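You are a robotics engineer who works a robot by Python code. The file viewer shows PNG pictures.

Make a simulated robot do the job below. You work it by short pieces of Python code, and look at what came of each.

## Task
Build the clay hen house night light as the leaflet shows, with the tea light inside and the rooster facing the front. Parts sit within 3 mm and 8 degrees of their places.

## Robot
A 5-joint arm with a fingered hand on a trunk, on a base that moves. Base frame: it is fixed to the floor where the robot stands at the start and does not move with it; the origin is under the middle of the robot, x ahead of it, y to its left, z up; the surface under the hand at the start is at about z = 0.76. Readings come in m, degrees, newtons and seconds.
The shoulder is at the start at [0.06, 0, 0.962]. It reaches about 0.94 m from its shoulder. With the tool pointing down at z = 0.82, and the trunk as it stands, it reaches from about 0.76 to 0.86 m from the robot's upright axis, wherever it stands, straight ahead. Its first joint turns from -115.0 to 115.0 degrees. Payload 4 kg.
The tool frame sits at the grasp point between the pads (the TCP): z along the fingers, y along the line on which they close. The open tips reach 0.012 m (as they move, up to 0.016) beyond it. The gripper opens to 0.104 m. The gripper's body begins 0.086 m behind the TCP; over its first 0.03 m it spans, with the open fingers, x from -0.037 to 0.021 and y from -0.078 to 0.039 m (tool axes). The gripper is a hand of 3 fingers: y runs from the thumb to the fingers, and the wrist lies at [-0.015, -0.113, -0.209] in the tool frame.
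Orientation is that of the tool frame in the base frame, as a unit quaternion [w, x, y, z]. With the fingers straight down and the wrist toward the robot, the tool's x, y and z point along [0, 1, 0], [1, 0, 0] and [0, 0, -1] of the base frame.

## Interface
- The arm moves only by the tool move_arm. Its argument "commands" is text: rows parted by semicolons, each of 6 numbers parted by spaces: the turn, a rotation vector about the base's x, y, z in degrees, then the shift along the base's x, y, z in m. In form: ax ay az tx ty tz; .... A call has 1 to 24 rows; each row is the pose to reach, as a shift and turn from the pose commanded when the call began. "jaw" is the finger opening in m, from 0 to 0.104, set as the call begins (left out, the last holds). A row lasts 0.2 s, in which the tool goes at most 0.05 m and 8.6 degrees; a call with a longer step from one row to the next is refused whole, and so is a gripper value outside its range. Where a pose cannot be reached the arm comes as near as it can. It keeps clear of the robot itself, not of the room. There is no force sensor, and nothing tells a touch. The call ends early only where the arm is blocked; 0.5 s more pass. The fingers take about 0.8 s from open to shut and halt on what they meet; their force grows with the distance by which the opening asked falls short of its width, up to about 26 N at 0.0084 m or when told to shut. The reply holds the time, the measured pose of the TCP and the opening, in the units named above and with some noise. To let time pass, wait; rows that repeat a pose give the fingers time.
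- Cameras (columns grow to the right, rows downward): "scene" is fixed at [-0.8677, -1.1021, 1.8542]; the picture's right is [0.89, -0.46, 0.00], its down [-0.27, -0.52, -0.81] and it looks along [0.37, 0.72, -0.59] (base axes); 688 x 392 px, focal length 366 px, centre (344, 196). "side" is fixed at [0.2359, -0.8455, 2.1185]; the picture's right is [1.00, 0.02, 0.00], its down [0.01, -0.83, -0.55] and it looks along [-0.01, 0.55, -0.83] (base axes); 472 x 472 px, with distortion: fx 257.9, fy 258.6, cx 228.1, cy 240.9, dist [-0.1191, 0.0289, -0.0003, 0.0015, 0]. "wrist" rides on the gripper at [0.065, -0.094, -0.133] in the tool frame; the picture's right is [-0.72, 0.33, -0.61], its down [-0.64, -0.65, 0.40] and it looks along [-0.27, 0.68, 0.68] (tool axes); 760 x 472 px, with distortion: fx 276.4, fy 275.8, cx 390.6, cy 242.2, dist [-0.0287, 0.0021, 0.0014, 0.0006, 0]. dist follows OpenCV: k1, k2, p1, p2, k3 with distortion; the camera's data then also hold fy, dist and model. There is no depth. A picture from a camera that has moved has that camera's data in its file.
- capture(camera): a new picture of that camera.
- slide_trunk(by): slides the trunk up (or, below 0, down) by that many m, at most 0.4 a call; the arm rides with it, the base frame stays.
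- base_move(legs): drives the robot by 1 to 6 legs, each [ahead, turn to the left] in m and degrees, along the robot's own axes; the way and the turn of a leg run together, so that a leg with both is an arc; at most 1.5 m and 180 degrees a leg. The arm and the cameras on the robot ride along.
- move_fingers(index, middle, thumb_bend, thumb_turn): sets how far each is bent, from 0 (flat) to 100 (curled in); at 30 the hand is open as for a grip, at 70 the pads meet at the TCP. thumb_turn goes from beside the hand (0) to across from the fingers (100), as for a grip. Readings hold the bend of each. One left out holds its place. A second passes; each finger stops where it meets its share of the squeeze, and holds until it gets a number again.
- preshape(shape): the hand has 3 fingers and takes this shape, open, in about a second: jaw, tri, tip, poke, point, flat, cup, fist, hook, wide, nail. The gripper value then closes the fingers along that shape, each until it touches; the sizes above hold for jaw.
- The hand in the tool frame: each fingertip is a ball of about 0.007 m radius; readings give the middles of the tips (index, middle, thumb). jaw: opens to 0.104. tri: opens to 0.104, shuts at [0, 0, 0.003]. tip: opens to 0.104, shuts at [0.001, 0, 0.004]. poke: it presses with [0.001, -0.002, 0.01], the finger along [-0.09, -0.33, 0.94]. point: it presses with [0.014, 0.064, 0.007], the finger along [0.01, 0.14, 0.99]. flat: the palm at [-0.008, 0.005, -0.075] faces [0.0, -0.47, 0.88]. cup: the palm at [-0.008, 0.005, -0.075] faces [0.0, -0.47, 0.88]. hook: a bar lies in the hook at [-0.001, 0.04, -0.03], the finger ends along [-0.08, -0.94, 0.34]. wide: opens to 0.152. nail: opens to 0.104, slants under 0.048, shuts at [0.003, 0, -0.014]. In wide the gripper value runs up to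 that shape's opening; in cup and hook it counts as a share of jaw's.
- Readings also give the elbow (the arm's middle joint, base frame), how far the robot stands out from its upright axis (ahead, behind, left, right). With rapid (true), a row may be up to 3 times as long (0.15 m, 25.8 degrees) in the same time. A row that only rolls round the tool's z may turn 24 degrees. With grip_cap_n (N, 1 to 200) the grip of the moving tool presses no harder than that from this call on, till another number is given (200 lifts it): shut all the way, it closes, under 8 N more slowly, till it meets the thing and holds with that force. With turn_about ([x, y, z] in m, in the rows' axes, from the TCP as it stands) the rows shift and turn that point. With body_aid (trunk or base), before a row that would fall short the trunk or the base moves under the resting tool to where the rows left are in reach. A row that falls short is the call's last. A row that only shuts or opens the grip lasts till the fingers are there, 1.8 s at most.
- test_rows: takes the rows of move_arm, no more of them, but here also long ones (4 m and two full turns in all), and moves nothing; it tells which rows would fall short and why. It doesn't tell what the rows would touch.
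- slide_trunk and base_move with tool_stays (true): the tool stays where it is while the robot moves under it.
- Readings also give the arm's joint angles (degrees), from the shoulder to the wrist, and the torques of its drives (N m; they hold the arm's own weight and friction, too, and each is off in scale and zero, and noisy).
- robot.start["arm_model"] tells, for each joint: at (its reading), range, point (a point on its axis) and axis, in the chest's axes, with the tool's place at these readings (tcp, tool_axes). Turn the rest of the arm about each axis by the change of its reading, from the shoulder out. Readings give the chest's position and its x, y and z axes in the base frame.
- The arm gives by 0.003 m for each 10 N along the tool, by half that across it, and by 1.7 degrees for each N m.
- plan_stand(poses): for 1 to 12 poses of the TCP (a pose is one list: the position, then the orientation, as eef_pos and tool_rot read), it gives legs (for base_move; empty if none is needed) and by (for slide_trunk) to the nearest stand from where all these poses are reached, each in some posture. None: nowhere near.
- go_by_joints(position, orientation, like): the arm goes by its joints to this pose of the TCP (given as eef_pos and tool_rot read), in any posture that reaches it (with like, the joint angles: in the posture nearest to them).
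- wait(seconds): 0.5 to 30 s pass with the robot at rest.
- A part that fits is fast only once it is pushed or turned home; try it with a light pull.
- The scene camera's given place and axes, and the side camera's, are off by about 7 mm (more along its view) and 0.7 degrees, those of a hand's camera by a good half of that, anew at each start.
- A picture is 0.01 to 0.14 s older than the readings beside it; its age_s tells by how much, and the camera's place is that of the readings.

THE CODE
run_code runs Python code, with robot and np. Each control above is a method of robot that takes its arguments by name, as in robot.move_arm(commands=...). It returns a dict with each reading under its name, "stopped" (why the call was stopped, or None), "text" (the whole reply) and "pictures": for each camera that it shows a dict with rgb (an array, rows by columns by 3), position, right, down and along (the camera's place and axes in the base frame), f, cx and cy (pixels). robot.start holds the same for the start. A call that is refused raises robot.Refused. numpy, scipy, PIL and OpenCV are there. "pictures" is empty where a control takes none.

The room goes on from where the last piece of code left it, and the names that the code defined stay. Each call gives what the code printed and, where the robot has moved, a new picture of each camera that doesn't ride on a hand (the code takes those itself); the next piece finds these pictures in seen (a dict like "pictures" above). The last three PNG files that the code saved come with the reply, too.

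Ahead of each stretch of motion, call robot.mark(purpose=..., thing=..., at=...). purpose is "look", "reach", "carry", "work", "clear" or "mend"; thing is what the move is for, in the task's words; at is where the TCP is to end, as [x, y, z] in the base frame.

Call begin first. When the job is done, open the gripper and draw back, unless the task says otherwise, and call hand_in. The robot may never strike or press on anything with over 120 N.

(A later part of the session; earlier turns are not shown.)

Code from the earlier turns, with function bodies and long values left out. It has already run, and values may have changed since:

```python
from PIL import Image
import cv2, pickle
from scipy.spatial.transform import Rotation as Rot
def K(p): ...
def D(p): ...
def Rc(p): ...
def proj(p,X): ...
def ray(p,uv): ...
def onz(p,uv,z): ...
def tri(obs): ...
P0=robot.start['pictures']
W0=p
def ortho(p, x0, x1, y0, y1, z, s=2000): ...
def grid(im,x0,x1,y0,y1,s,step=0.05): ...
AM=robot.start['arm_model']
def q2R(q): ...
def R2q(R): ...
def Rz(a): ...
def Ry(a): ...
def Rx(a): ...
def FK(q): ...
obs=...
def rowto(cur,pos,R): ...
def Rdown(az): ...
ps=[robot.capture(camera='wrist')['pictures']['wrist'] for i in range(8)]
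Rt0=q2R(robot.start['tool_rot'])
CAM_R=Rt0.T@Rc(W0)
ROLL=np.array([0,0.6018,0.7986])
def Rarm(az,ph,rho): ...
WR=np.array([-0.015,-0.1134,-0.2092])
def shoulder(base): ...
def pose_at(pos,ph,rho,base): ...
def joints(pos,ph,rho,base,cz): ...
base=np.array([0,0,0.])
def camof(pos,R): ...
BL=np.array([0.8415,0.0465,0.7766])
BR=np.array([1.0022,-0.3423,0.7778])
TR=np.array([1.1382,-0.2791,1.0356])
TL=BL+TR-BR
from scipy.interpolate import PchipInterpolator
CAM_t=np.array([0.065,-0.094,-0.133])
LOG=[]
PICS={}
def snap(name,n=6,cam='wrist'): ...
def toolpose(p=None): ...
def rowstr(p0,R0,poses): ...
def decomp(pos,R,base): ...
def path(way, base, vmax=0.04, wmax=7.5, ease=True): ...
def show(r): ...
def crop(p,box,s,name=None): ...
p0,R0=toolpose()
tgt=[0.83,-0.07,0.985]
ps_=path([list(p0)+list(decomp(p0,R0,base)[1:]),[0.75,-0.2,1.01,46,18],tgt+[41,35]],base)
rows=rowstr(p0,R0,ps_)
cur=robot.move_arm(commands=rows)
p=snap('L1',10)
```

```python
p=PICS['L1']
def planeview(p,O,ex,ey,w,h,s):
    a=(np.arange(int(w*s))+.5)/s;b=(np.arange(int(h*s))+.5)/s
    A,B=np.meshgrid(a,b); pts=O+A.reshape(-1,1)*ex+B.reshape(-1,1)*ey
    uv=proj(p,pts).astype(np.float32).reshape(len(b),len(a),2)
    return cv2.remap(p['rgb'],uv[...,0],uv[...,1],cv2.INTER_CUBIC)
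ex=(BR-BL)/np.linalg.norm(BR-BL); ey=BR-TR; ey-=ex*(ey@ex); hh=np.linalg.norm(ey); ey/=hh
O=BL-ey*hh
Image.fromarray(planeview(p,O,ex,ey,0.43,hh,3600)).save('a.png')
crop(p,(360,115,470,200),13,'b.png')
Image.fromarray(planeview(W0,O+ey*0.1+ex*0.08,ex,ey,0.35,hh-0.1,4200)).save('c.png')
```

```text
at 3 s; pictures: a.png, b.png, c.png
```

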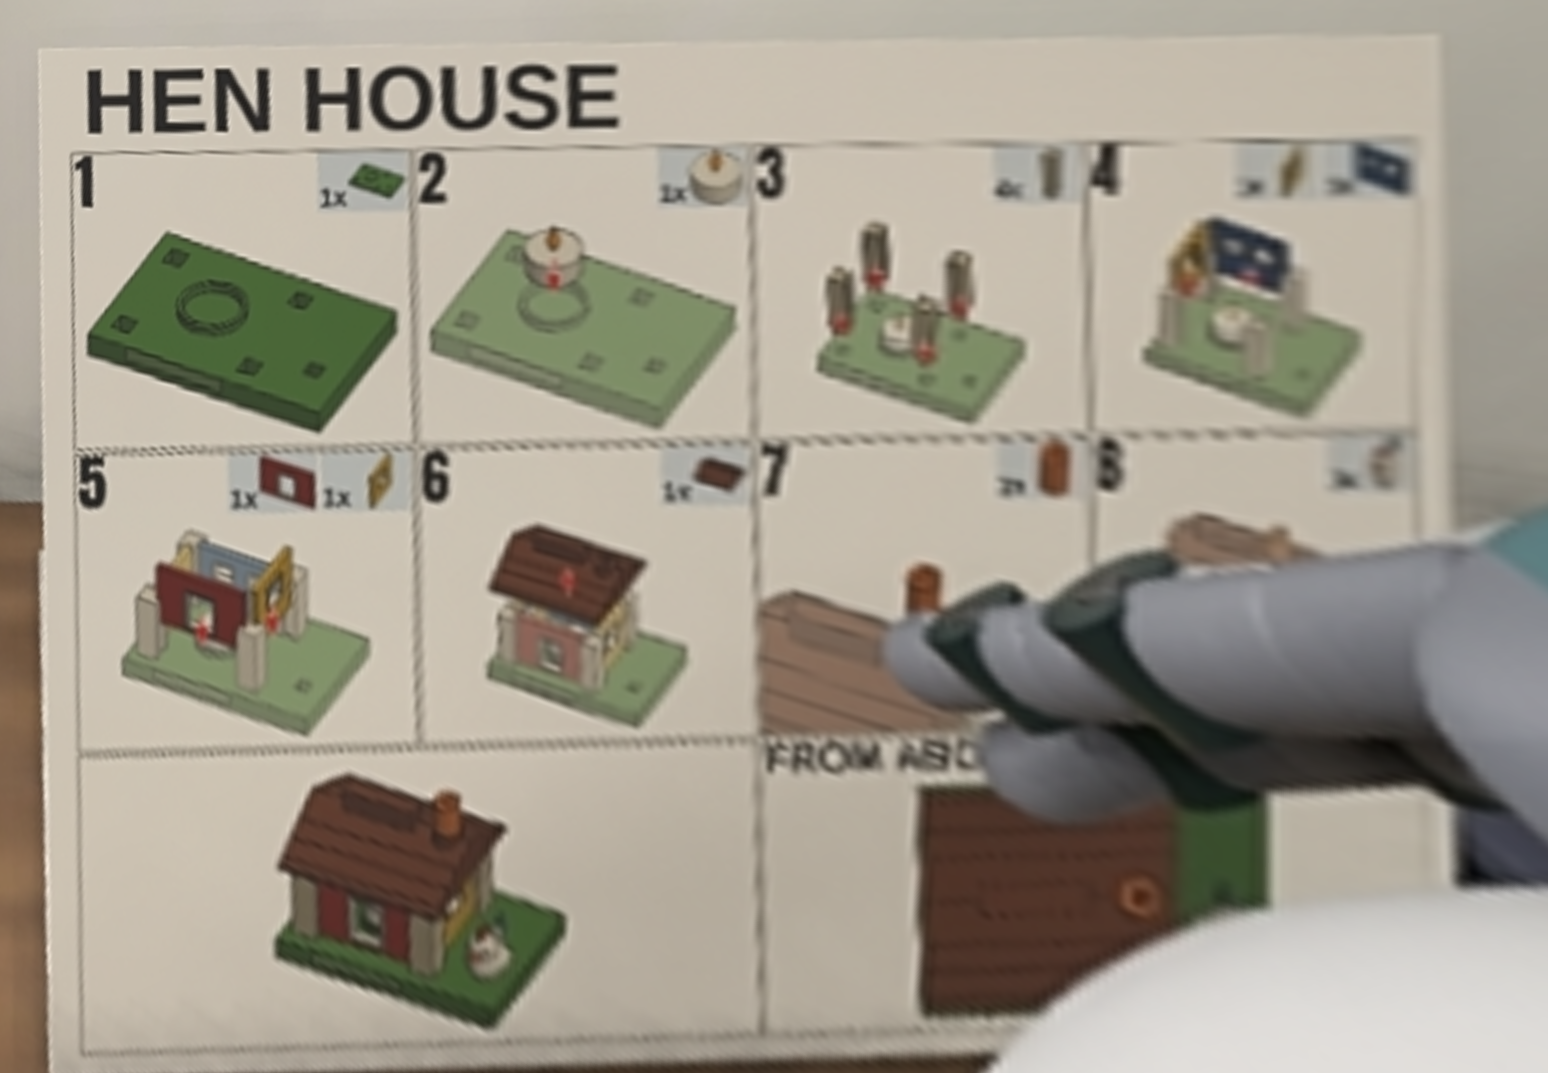

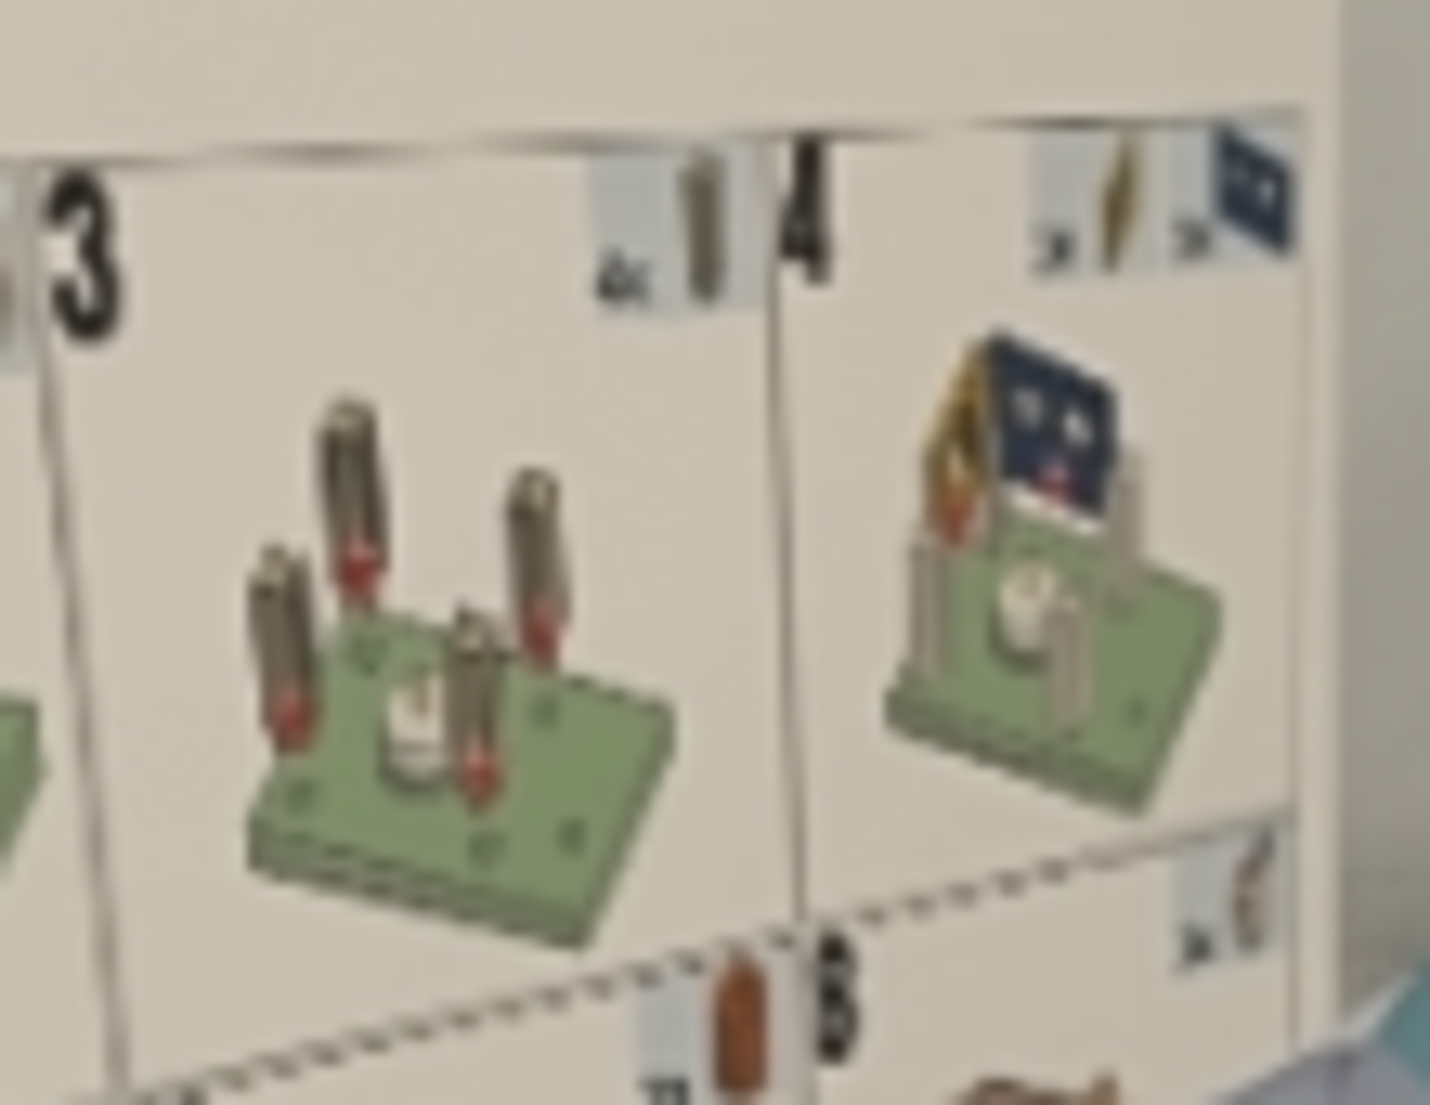

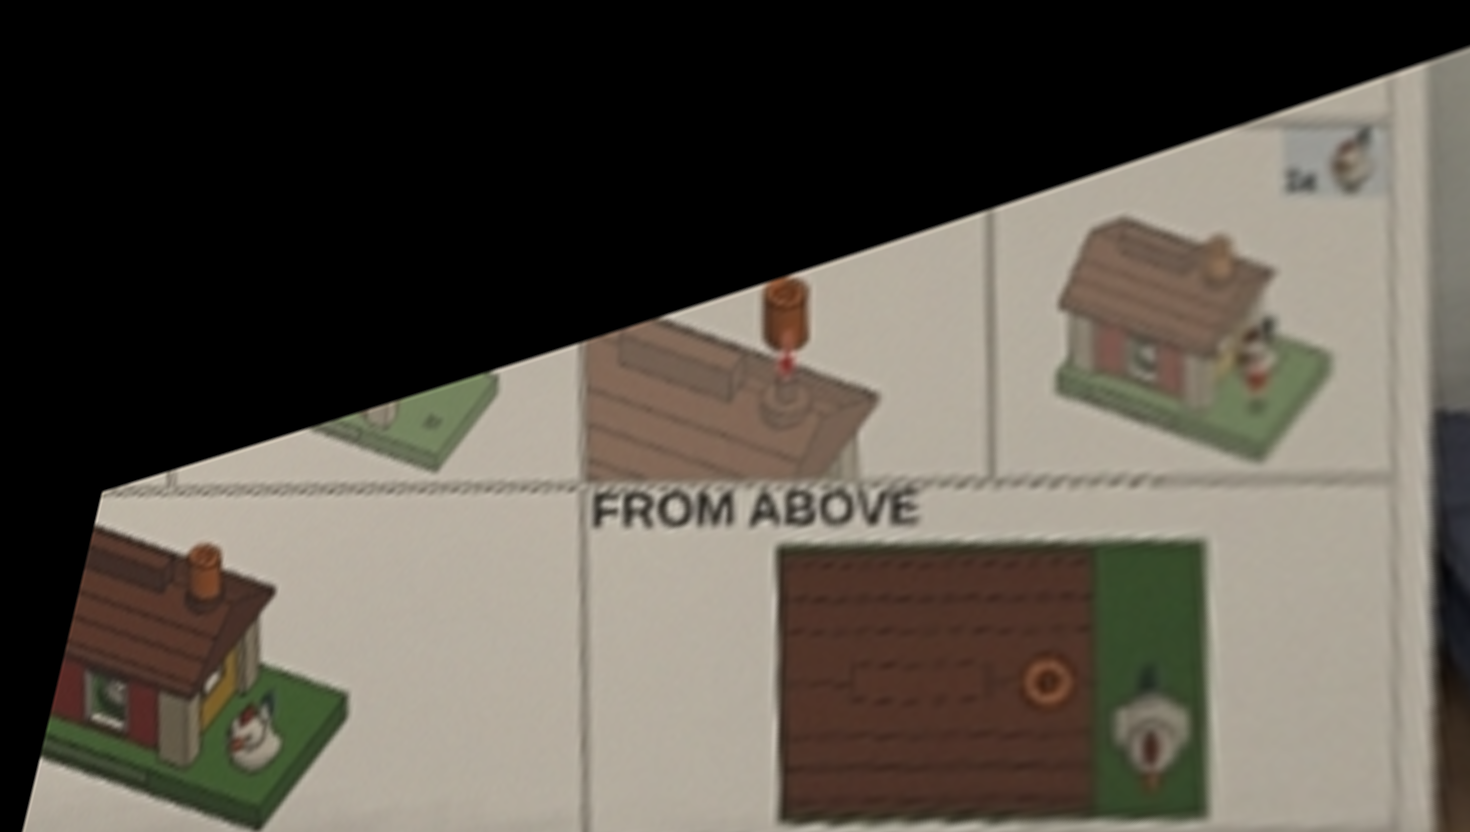

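```python
import time
S1=snap('S1',10,'scene'); D1=snap('D1',10,'side')
TH=22.0
def T2B(u,v,z=None):
    x=u*np.cos(np.radians(TH))-v*np.sin(np.radians(TH)); y=u*np.sin(np.radians(TH))+v*np.cos(np.radians(TH))
    return np.array([x,y]) if z is None else np.array([x,y,z])
def B2T(X):
    X=np.array(X,float); Y=X.copy(); c,s=np.cos(np.radians(TH)),np.sin(np.radians(TH))
    Y[...,0]=c*X[...,0]+s*X[...,1]; Y[...,1]=-s*X[...,0]+c*X[...,1]; return Y
def orthoT(p,u0,u1,v0,v1,z,s=2000,step=None):
    H=int((u1-u0)*s);Wd=int((v1-v0)*s)
    us=u1-(np.arange(H)+.5)/s; vs=v1-(np.arange(Wd)+.5)/s
    U,V=np.meshgrid(us,vs,indexing='ij'); XY=T2B(U.ravel(),V.ravel())
    pts=np.c_[XY[0],XY[1],np.full(U.size,z)]
    Xc=(pts-np.array(p['position']))@Rc(p); k=D(p); Km=K(p)
    x=Xc[:,0]/Xc[:,2];y=Xc[:,1]/Xc[:,2];r2=x*x+y*y;g=1+k[0]*r2+k[1]*r2*r2
    xd=x*g+2*k[2]*x*y+k[3]*(r2+2*x*x); yd=y*g+k[2]*(r2+2*y*y)+2*k[3]*x*y
    mx=(Km[0,0]*xd+Km[0,2]).astype(np.float32).reshape(H,Wd); my=(Km[1,1]*yd+Km[1,2]).astype(np.float32).reshape(H,Wd)
    im=cv2.remap(p['rgb'],mx,my,cv2.INTER_CUBIC); im[((Xc[:,2]<0.01)|(r2>5)).reshape(H,Wd)]=0
    return grid(im,u0,u1,v0,v1,s,step) if step else im
Image.fromarray(orthoT(D1,-1.0,1.2,-1.3,1.6,0.0,480,0.2)).save('a.png')
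Image.fromarray(orthoT(D1,0.2,1.2,-1.3,0.6,0.77,800,0.1)).save('b.png')
crop(S1,(300,100,688,392),4,'c.png')
```

```text
at 3 s; pictures: a.png, b.png, c.png
```

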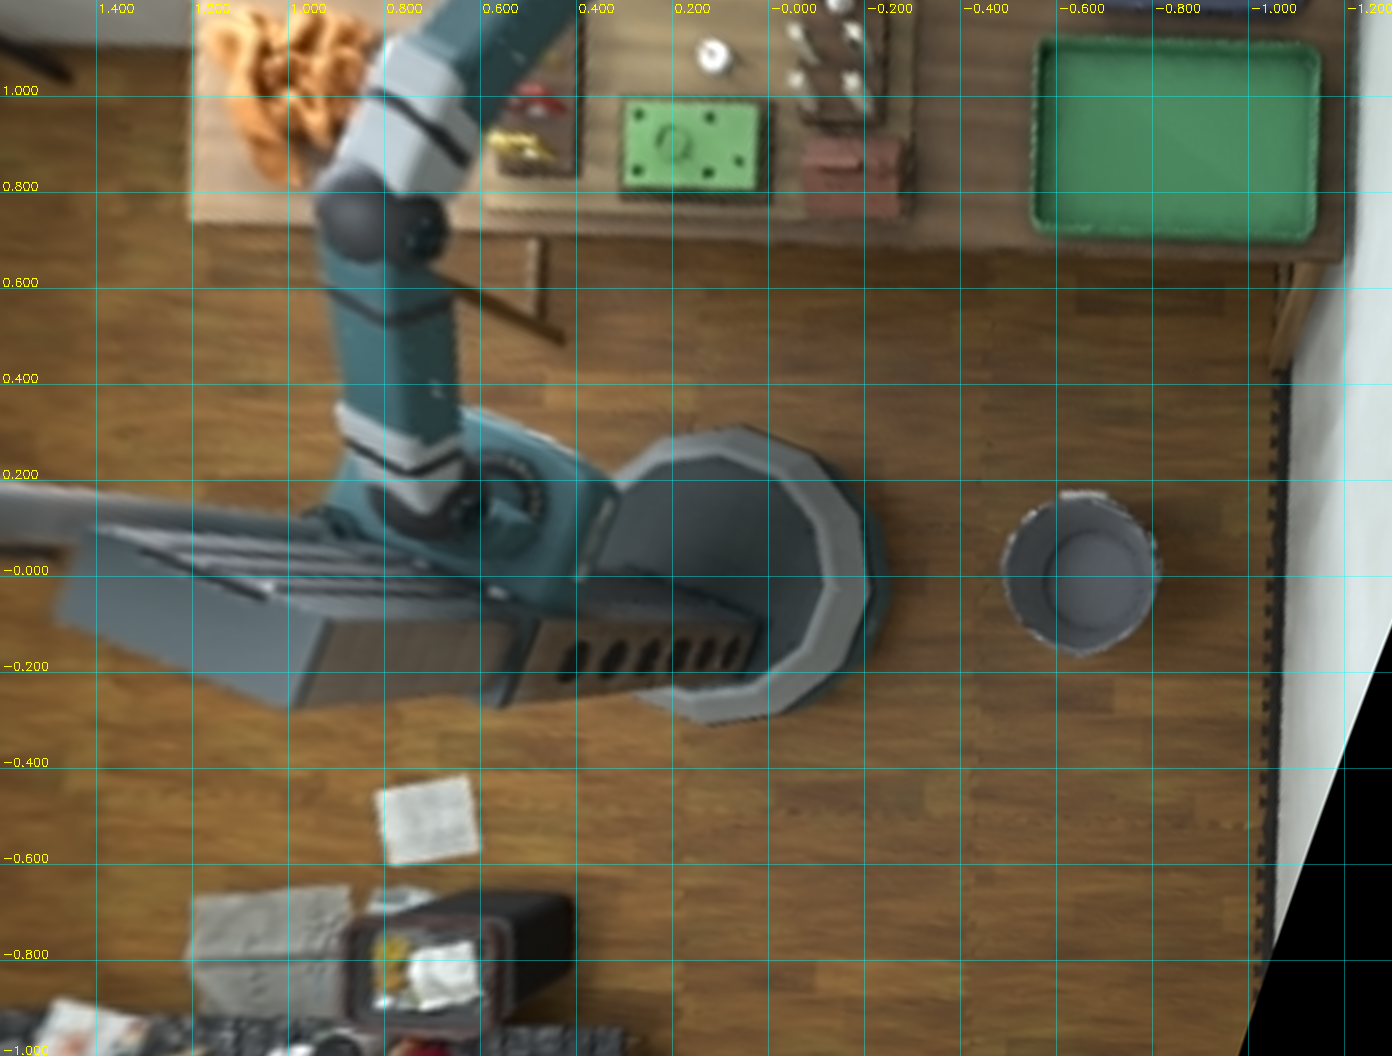

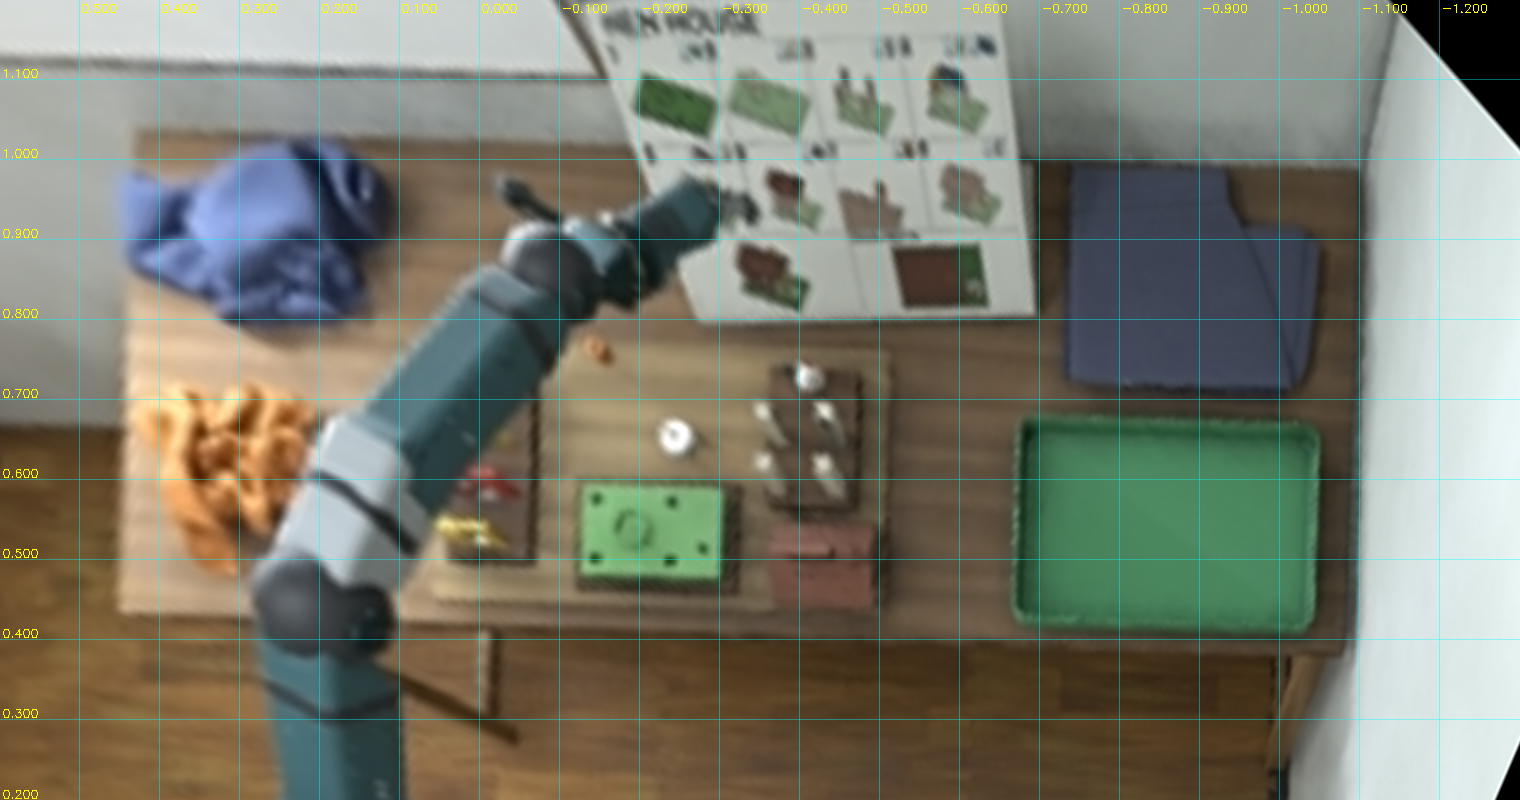

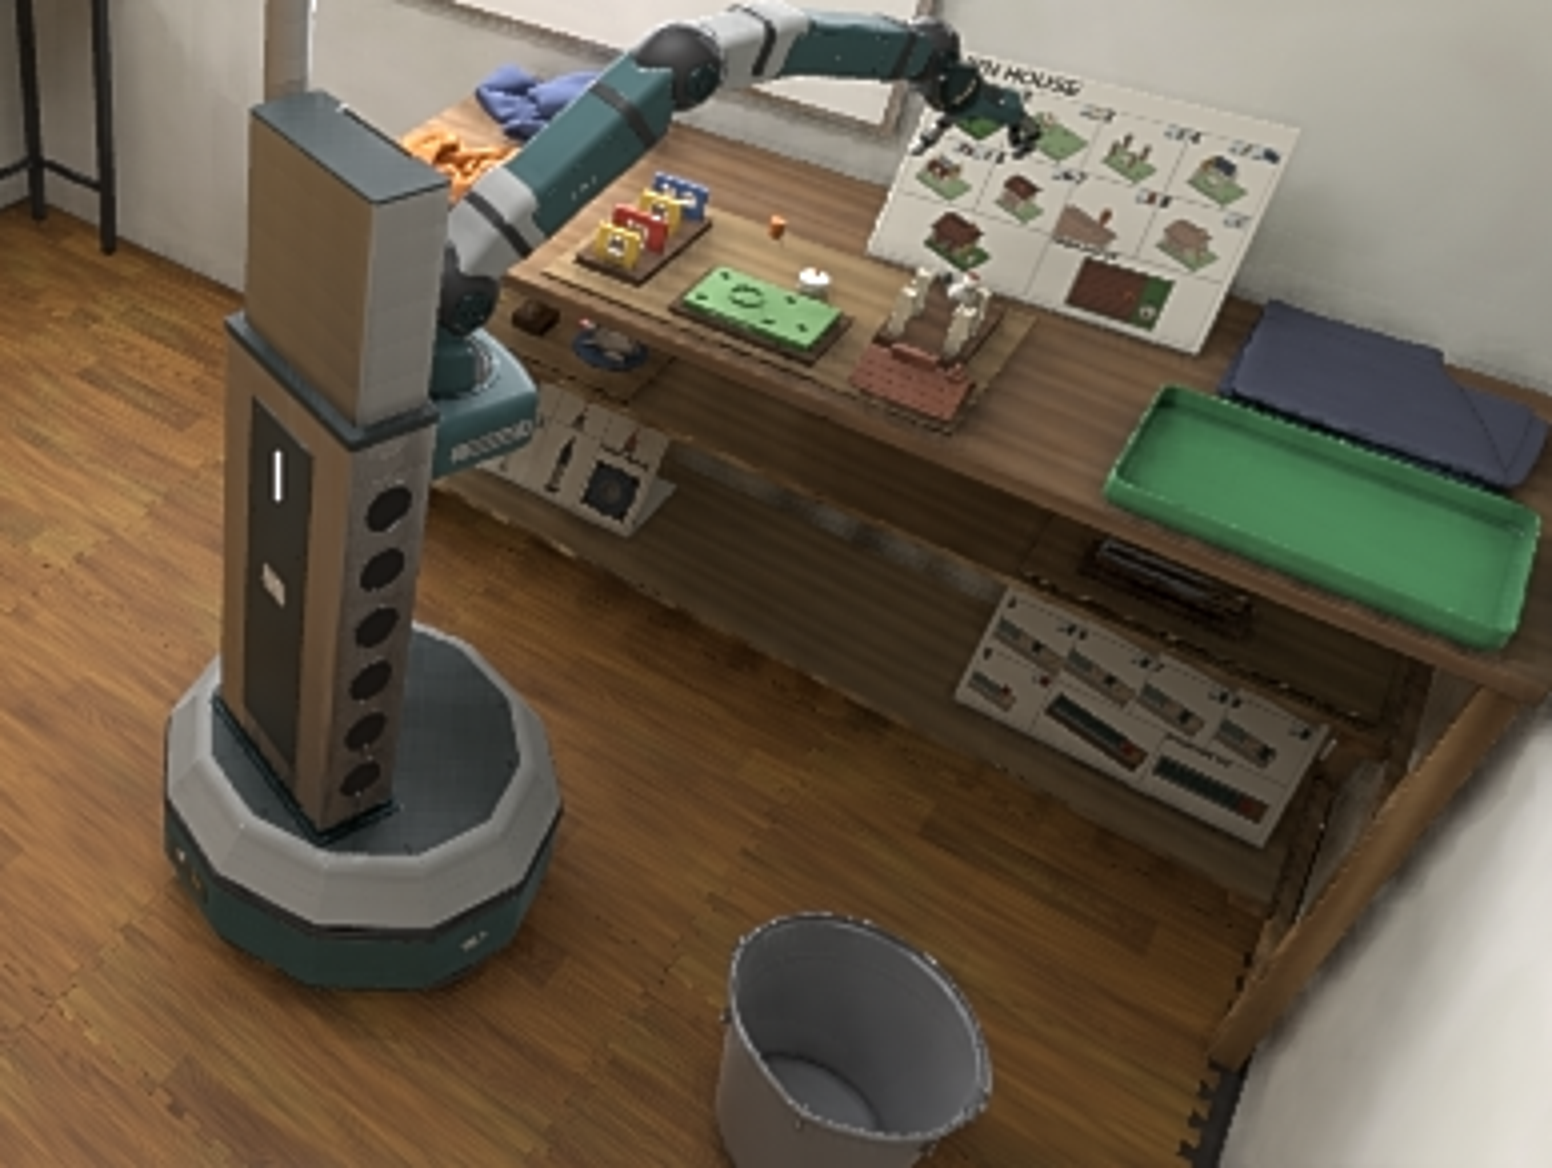

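```python
def toolcam(p):
    c=dict(p); c.update(position=CAM_t.copy(),right=CAM_R[:,0],down=CAM_R[:,1],along=CAM_R[:,2]); return c
tc=toolcam(PICS['L1'])
im=planeview(tc,np.array([0.002,-0.09,-0.13]),np.array([0,1.,0]),np.array([0,0,1.]),0.19,0.16,6000)
for y in np.arange(-0.08,0.1,0.02):
    c=int((y+0.09)*6000); cv2.line(im,(c,0),(c,959),(0,255,255),1); cv2.putText(im,'%.2f'%y,(c+2,12),0,.45,(255,0,0),1)
for z in np.arange(-0.12,0.03,0.02):
    c=int((z+0.13)*6000); cv2.line(im,(0,c),(1139,c),(0,255,255),1); cv2.putText(im,'%.2f'%z,(2,c-2),0,.45,(255,0,0),1)
Image.fromarray(im).save('a.png')
im=np.array(crop(PICS['L1'],(310,160,560,430),4))
for f in cur['fingertips']:
    uv=proj(tc,f)[0]; d=np.linalg.norm(np.array(f)-CAM_t); print(uv,d)
    cv2.circle(im,(int((uv[0]+.5-310)*4),int((uv[1]+.5-160)*4)),int(0.007/d*276*4),(255,0,0),1)
uv=proj(tc,[0,0,0])[0];print(uv);cv2.circle(im,(int((uv[0]+.5-310)*4),int((uv[1]+.5-160)*4)),3,(255,0,0),1)
Image.fromarray(im).save('b.png')
```

```text
[401.5852 233.3188] 0.21236791188877854
[416.5664 247.5815] 0.21912966481058652
[339.5175 392.9979] 0.15387062747646155
[384.2389 296.4414]
at 3 s; pictures: a.png, b.png
```

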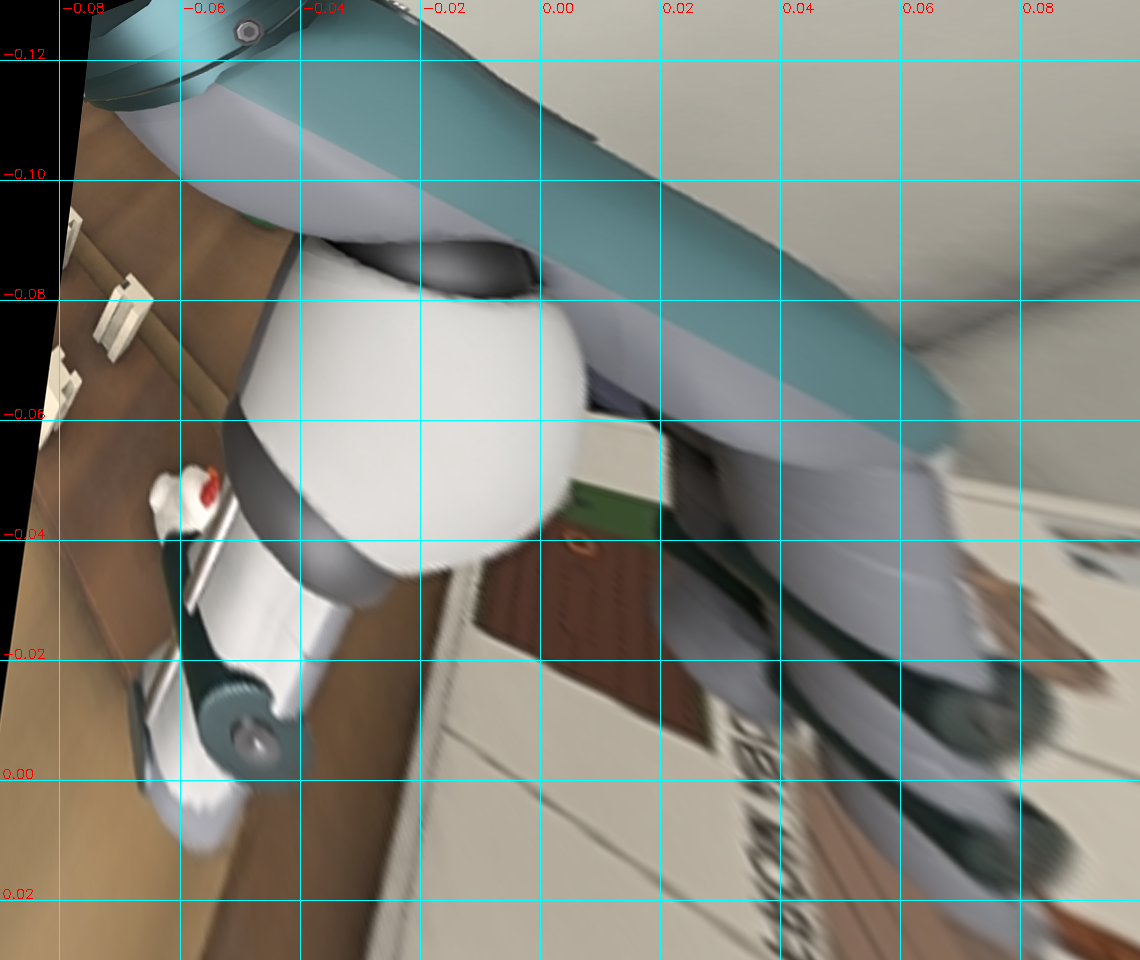

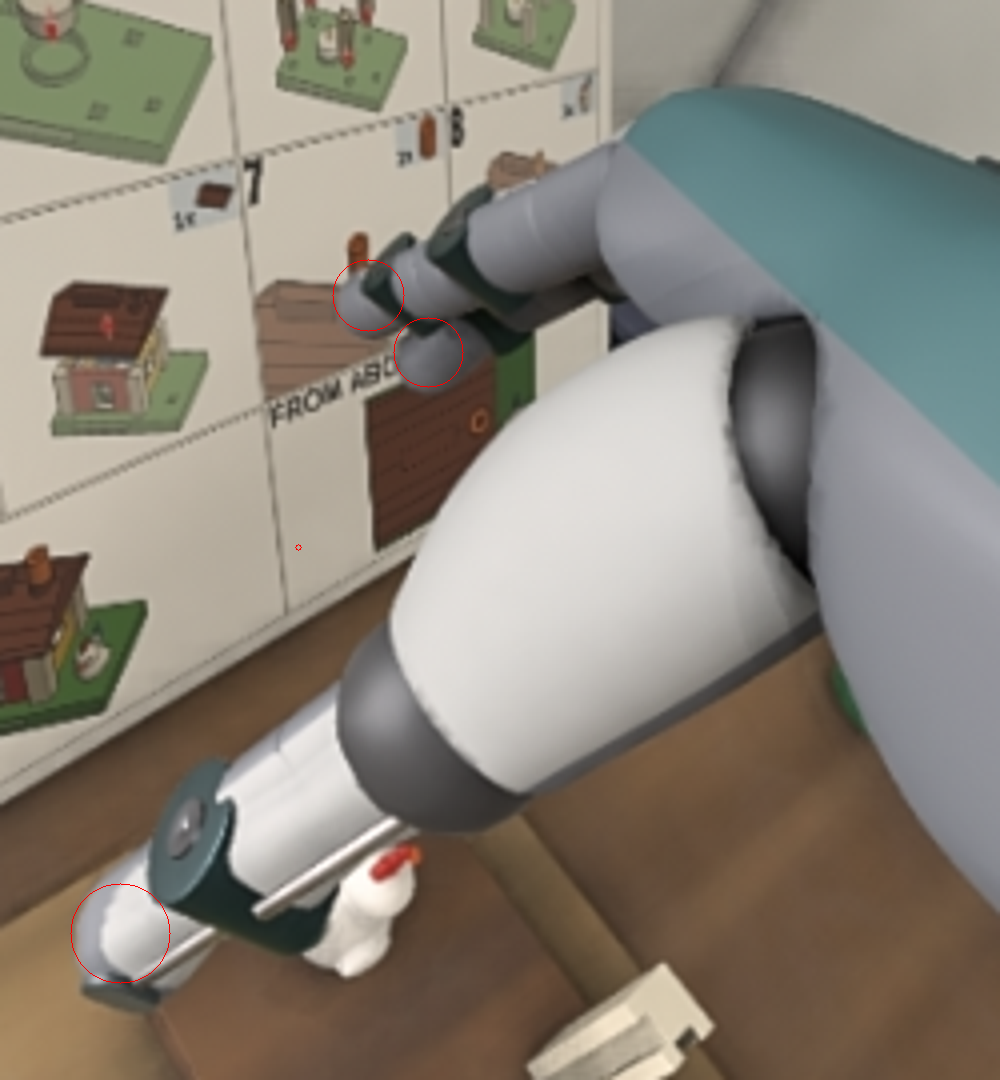

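```python
HAND=[]
def rec(r):
    global cur
    cur=r; LOG.append({k:v for k,v in r.items() if k not in('pictures',)}); HAND.append((r['shape'],r['width'],r['bend'],r['fingertips'])); show(r)
    if 'short' in r['text'] or 'blocked' in r['text']: print(r['text'])
def go(way,vmax=0.04,wmax=7.5,test=True,start=None,**kw):
    p0,R0=toolpose() if start is None else start
    az,ph,rho=decomp(p0,R0,base)
    ps_=path([list(p0)+[ph,rho]]+[list(w) for w in way],base,vmax,wmax)
    assert len(ps_)<=24,len(ps_)
    rows=rowstr(p0,R0,ps_)
    if test:
        t=robot.test_rows(commands=rows)['text']
        if not t.startswith('every row'): print(t); raise RuntimeError('not in reach')
    rec(robot.move_arm(commands=rows,**kw)); 
    p1,R1=toolpose(); print('cam-tool',p1,np.round(decomp(p1,R1,base),2),'rows',len(ps_))
robot.mark(purpose='reach',thing='tea light',at=[0.689,0.004,0.93])
go([[0.689,0.004,0.93,53,0]],jaw=0.07)
p=snap('T1',10); crop(p,(0,0,760,472),2,'a.png'); print(cur['fingertips'])
```

```text
t 4.4 pos [0.6904, 0.0047, 0.9316] q [0.0, 0.715, 0.699, 0.003] w 0.0707 bend [43.0, 43.0, 43.0, 99.0] J [1.0, 25.1, 0.0, 89.3, 0.0, 28.4, 0.3] tau [-0.07, -14.78, -0.68, -10.91, -0.03, -0.83, 0.26] base [-0.0044, 0.0011, 0.2] chest [0.0006, -0.0002, 0.9626]  
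cam-tool [0.6922 0.0039 0.932 ] [-1.02 52.72  0.12] rows 7
[[0.006, 0.0409, 0.0041], [-0.0109, 0.042, 0.0029], [-0.0001, -0.0423, 0.0032]]
at 4 s; pictures: scene, side, a.png
```

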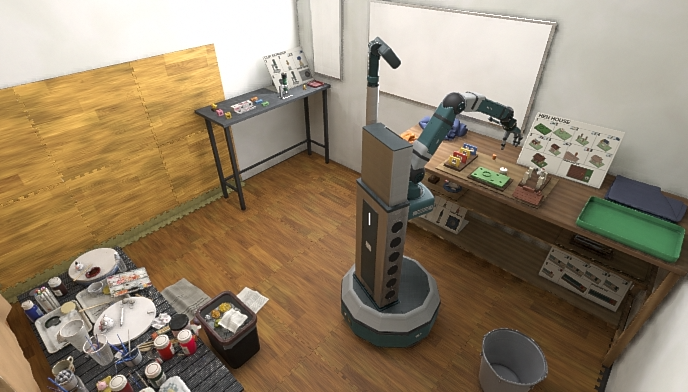

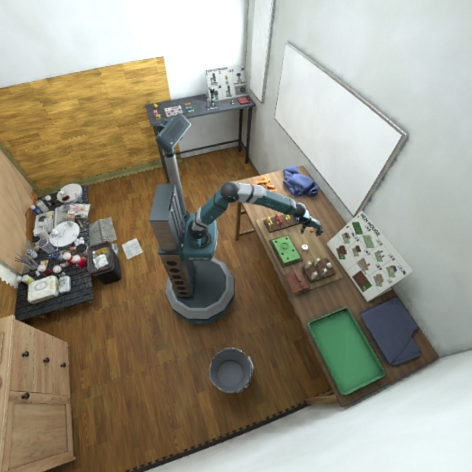

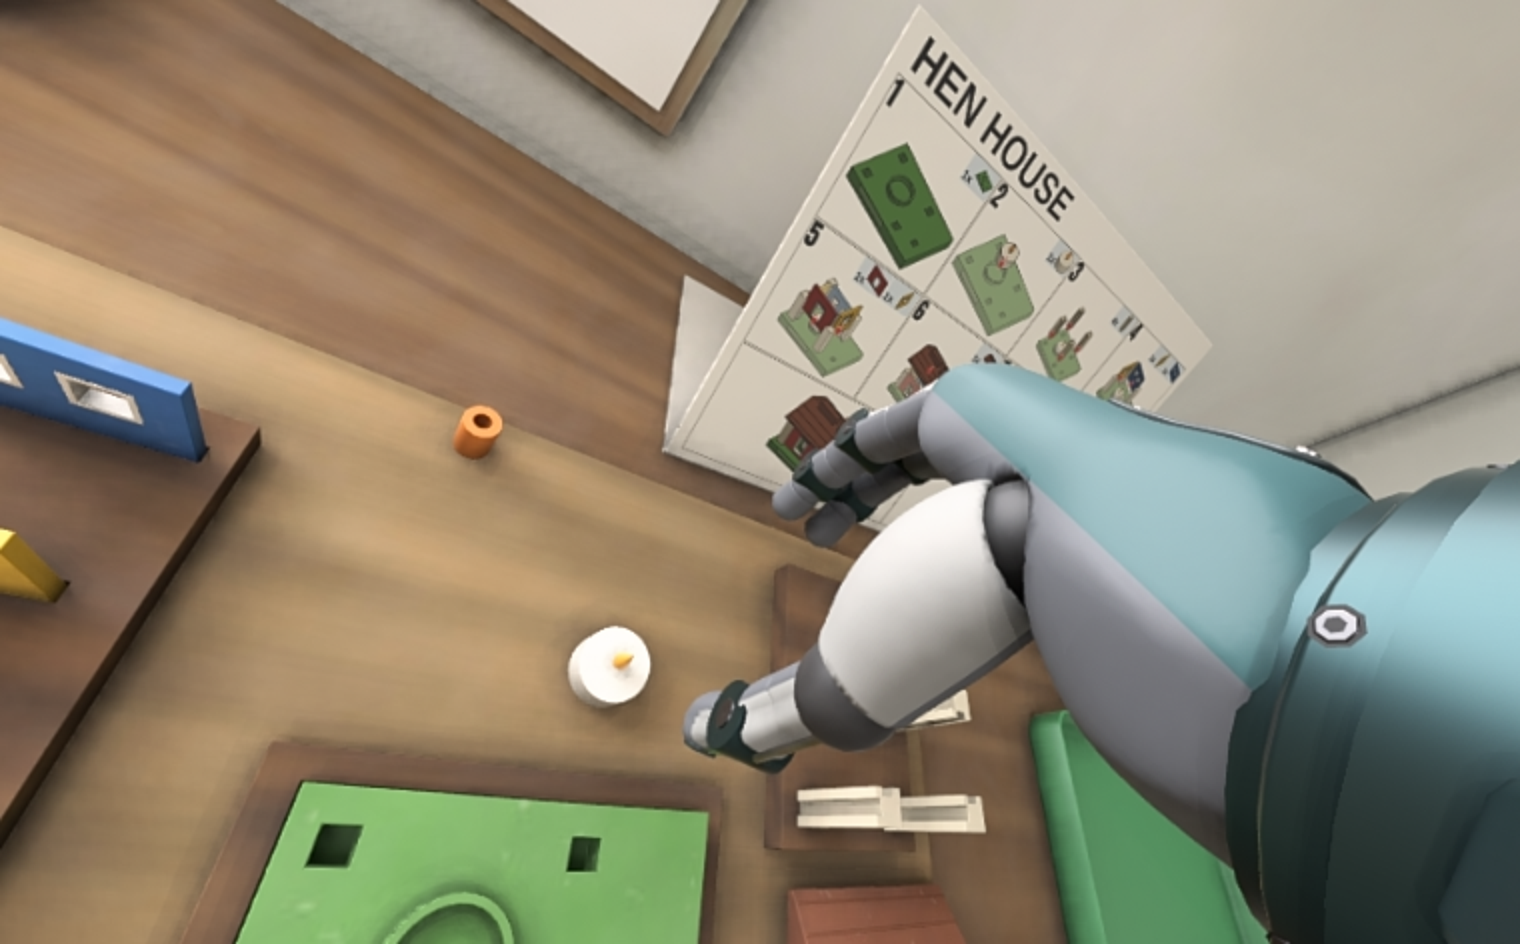

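```python
def fkpose(r):
    t,R,_=FK(r['joint angles']); C=np.array(r['chest axes']).T; return np.array(r['chest position'])+C@t, C@R
print('fk',fkpose(cur)[0])
for i in range(2):
    r=robot.wait(seconds=0.5); print(r['eef_pos'],r['tool_rot'],r['joint angles'],toolpose()[0],fkpose(r)[0],r['robot x, y, heading'],r['fingertips'])
for r in [robot.start]+LOG: print(np.array(r['eef_pos'])-fkpose(r)[0])
crop(PICS['T1'],(260,290,350,370),12,'a.png')
crop(snap('D2',10,'side'),(270,215,340,295),14,'b.png')
```

```text
fk [0.6912 0.004  0.9328]
[0.6912, 0.0051, 0.932] [-0.002, 0.715, 0.699, 0.002] [0.9, 25.1, 0.0, 89.3, 0.0, 28.5, 0.4] [0.6899 0.0056 0.9321] [0.6907 0.0052 0.9327] [-0.0044, 0.0011, 0.2] [[0.006, 0.0409, 0.0041], [-0.0109, 0.042, 0.0029], [-0.0001, -0.0423, 0.0032]]
[0.6915, 0.0049, 0.9318] [-0.002, 0.715, 0.699, 0.002] [1.0, 25.2, 0.0, 89.2, 0.0, 28.5, 0.4] [0.6902 0.0055 0.932 ] [0.6913 0.0041 0.9323] [-0.0044, 0.0011, 0.2] [[0.006, 0.0409, 0.0041], [-0.0109, 0.042, 0.0029], [-0.0001, -0.0423, 0.0032]]
[-0.0005 -0.0012 -0.0028]
[-0.0008  0.0007 -0.0012]
at 5 s; pictures: scene, side, a.png, b.png
```

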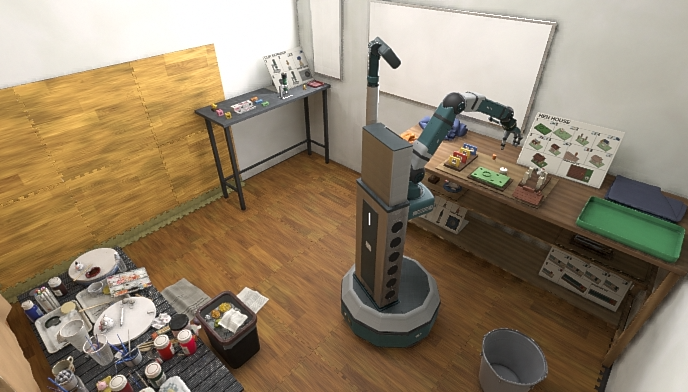

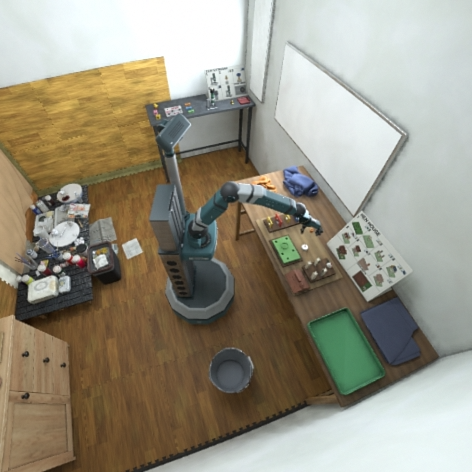

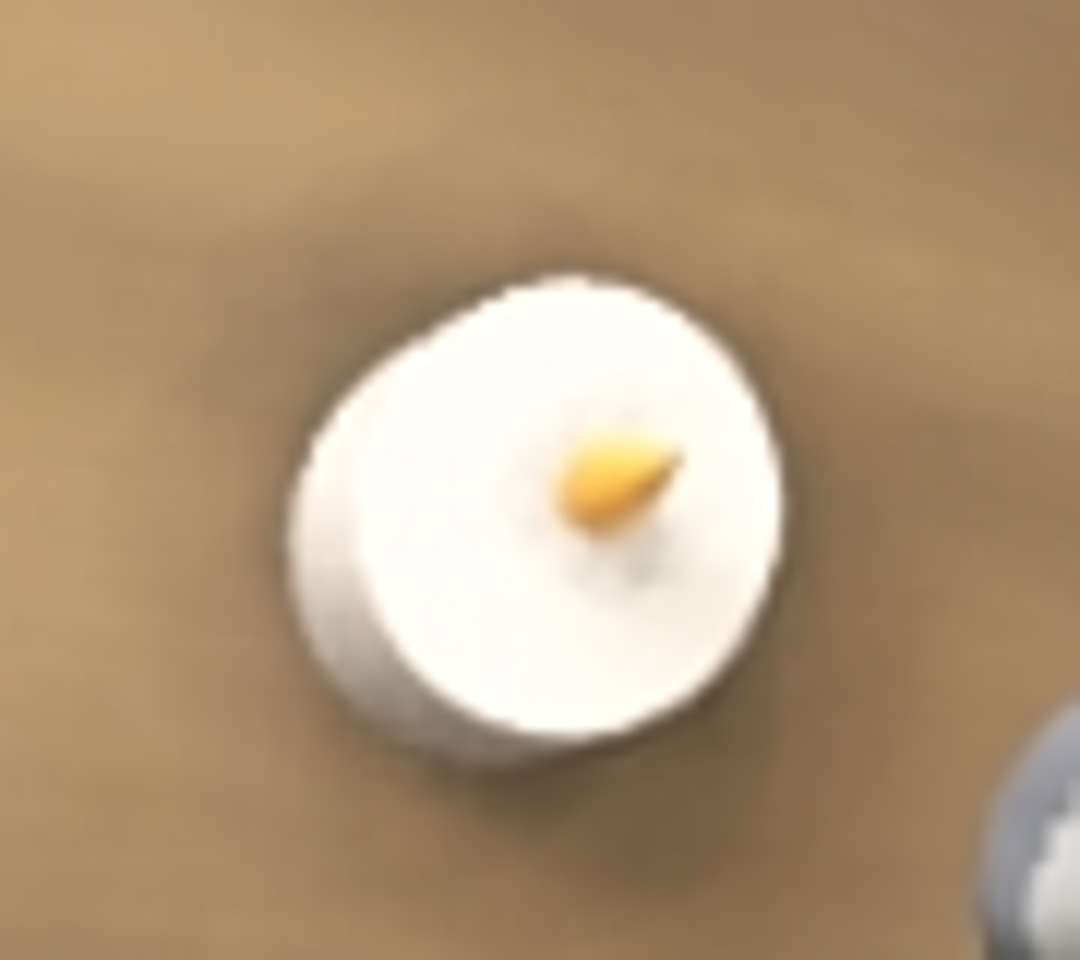

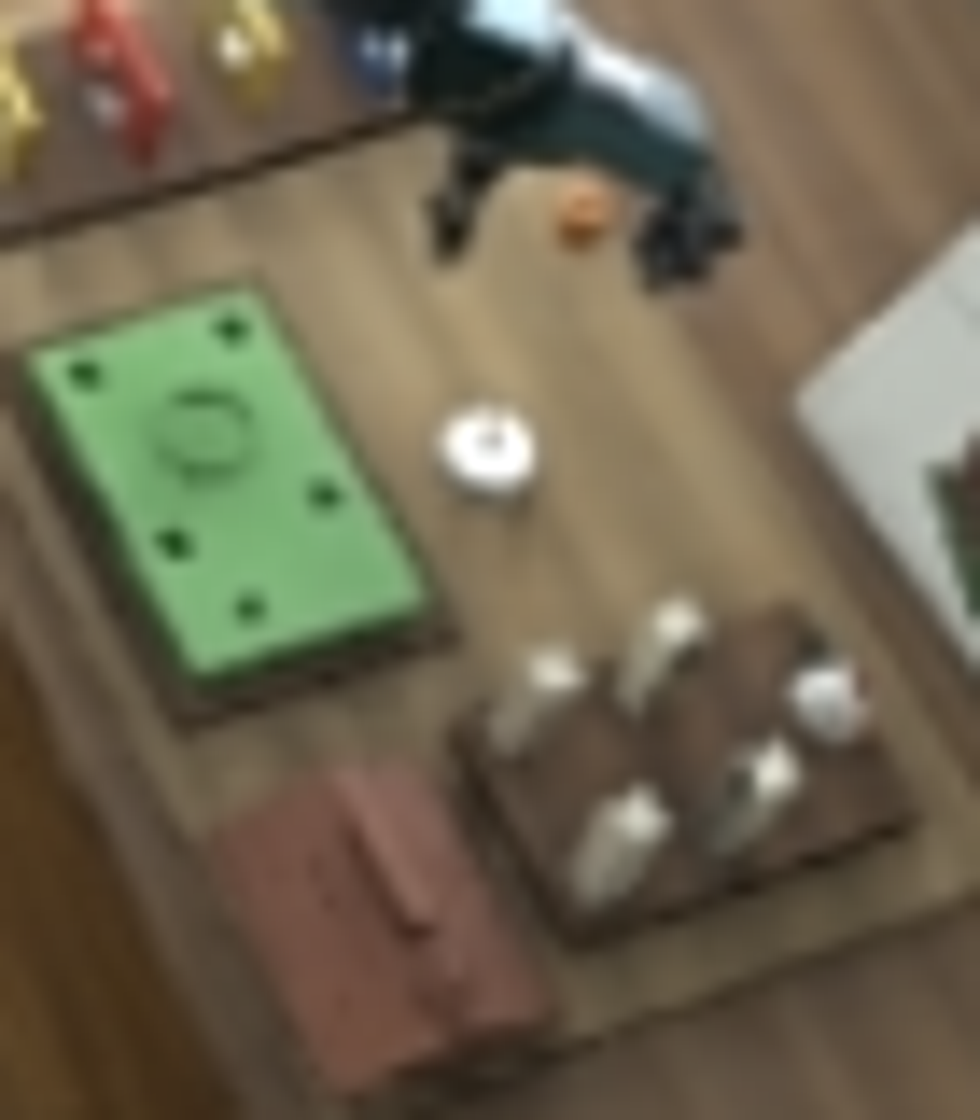

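```python
print(PICS['T1']['spread'],PICS['L1']['spread'])
CAM_t=np.array([0.0654,-0.0954,-0.1335])
cur=r; p=snap('T1',12); print(p['spread'])
W0['f32']=np.mean([q['rgb'].astype(np.float32) for q in ps],0); W0=dict(W0); W0['rgb']=(W0['f32']+.5).astype(np.uint8); W0['reading']={k:v for k,v in robot.start.items() if k not in('pictures','text','arm_model')}; PICS['W0']=W0
# match leaflet patches in rectified views
s=1500
def leafview(p): return planeview(p,O,ex,ey,0.43,hh,s)
def handmask(p):
    m=np.zeros((472,760),np.uint8)
    cv2.fillPoly(m,[np.array([(320,420),(322,340),(375,240),(400,205),(480,170),(760,200),(760,472),(560,472),(490,335),(420,385),(370,420)])],255); return m
def match_plane(pa,pb,O,ex,ey,w,h,s,half=22,sr=25,thr=0.85,maxn=80):
    g=lambda p:cv2.cvtColor(planeview(p,O,ex,ey,w,h,s),cv2.COLOR_RGB2GRAY).astype(np.float32)
    def valid(p):
        q=dict(p); m=255-handmask(p); m[:2]=0;m[-2:]=0;m[:,:2]=0;m[:,-2:]=0; q['rgb']=m
        return cv2.erode((planeview(q,O,ex,ey,w,h,s)>250).astype(np.uint8),np.ones((2*half+9,2*half+9),np.uint8),borderValue=0)
    A,B=cv2.GaussianBlur(g(pa),(0,0),1.5),cv2.GaussianBlur(g(pb),(0,0),1.5); m=valid(pa)&valid(pb)
    pts=cv2.goodFeaturesToTrack(A,maxn,0.02,half,mask=m,blockSize=9); out=[]
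    if pts is None: return out
    for x,y in pts.reshape(-1,2).astype(int):
        if min(x,y)<half+sr or x>=A.shape[1]-half-sr or y>=A.shape[0]-half-sr: continue
        c=cv2.matchTemplate(B[y-half-sr:y+half+sr+1,x-half-sr:x+half+sr+1],A[y-half:y+half+1,x-half:x+half+1],cv2.TM_CCOEFF_NORMED)
        j,i=np.unravel_index(c.argmax(),c.shape)
        if c.max()<thr or min(i,j)==0 or max(i,j)==2*sr: continue
        dx=i-sr+0.5*(c[j,i-1]-c[j,i+1])/(c[j,i-1]-2*c[j,i]+c[j,i+1]); dy=j-sr+0.5*(c[j-1,i]-c[j+1,i])/(c[j-1,i]-2*c[j,i]+c[j+1,i])
        f=lambda x,y:O+ex*(x+.5)/s+ey*(y+.5)/s
        out.append((proj(pa,f(x,y))[0],proj(pb,f(x+dx,y+dy))[0]))
    return out
MATCH=[]
for a,b in (('L1','T1'),('W0','L1'),('W0','T1')):
    m=match_plane(PICS[a],PICS[b],O,ex,ey,0.43,hh,s); MATCH+=[(a,x,b,y) for x,y in m]
    if m:
        rr=[tri([(PICS[a],x),(PICS[b],y)]) for x,y in m]
        print(a,b,len(m),np.array([q[1] for q in rr]).mean(0).ravel(),np.array([q[1] for q in rr]).std(0).ravel(), np.mean([(q[0]-O)@np.cross(ex,ey) for q in rr]))
crop(PICS['W0'],(20,110,260,300),6,'a.png'); crop(PICS['T1'],(370,270,520,472),6,'b.png'); crop(PICS['L1'],(330,350,560,472),6,'c.png')
```

```text
[0. 0. 0.] [0. 0. 0.]
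[0. 0. 0.]
L1 T1 35 [-1.2854 -0.7337  0.2566  1.0351] [0.3108 0.302  0.1022 0.2648] 0.010862447458027518
at 5 s; pictures: a.png, b.png, c.png
```

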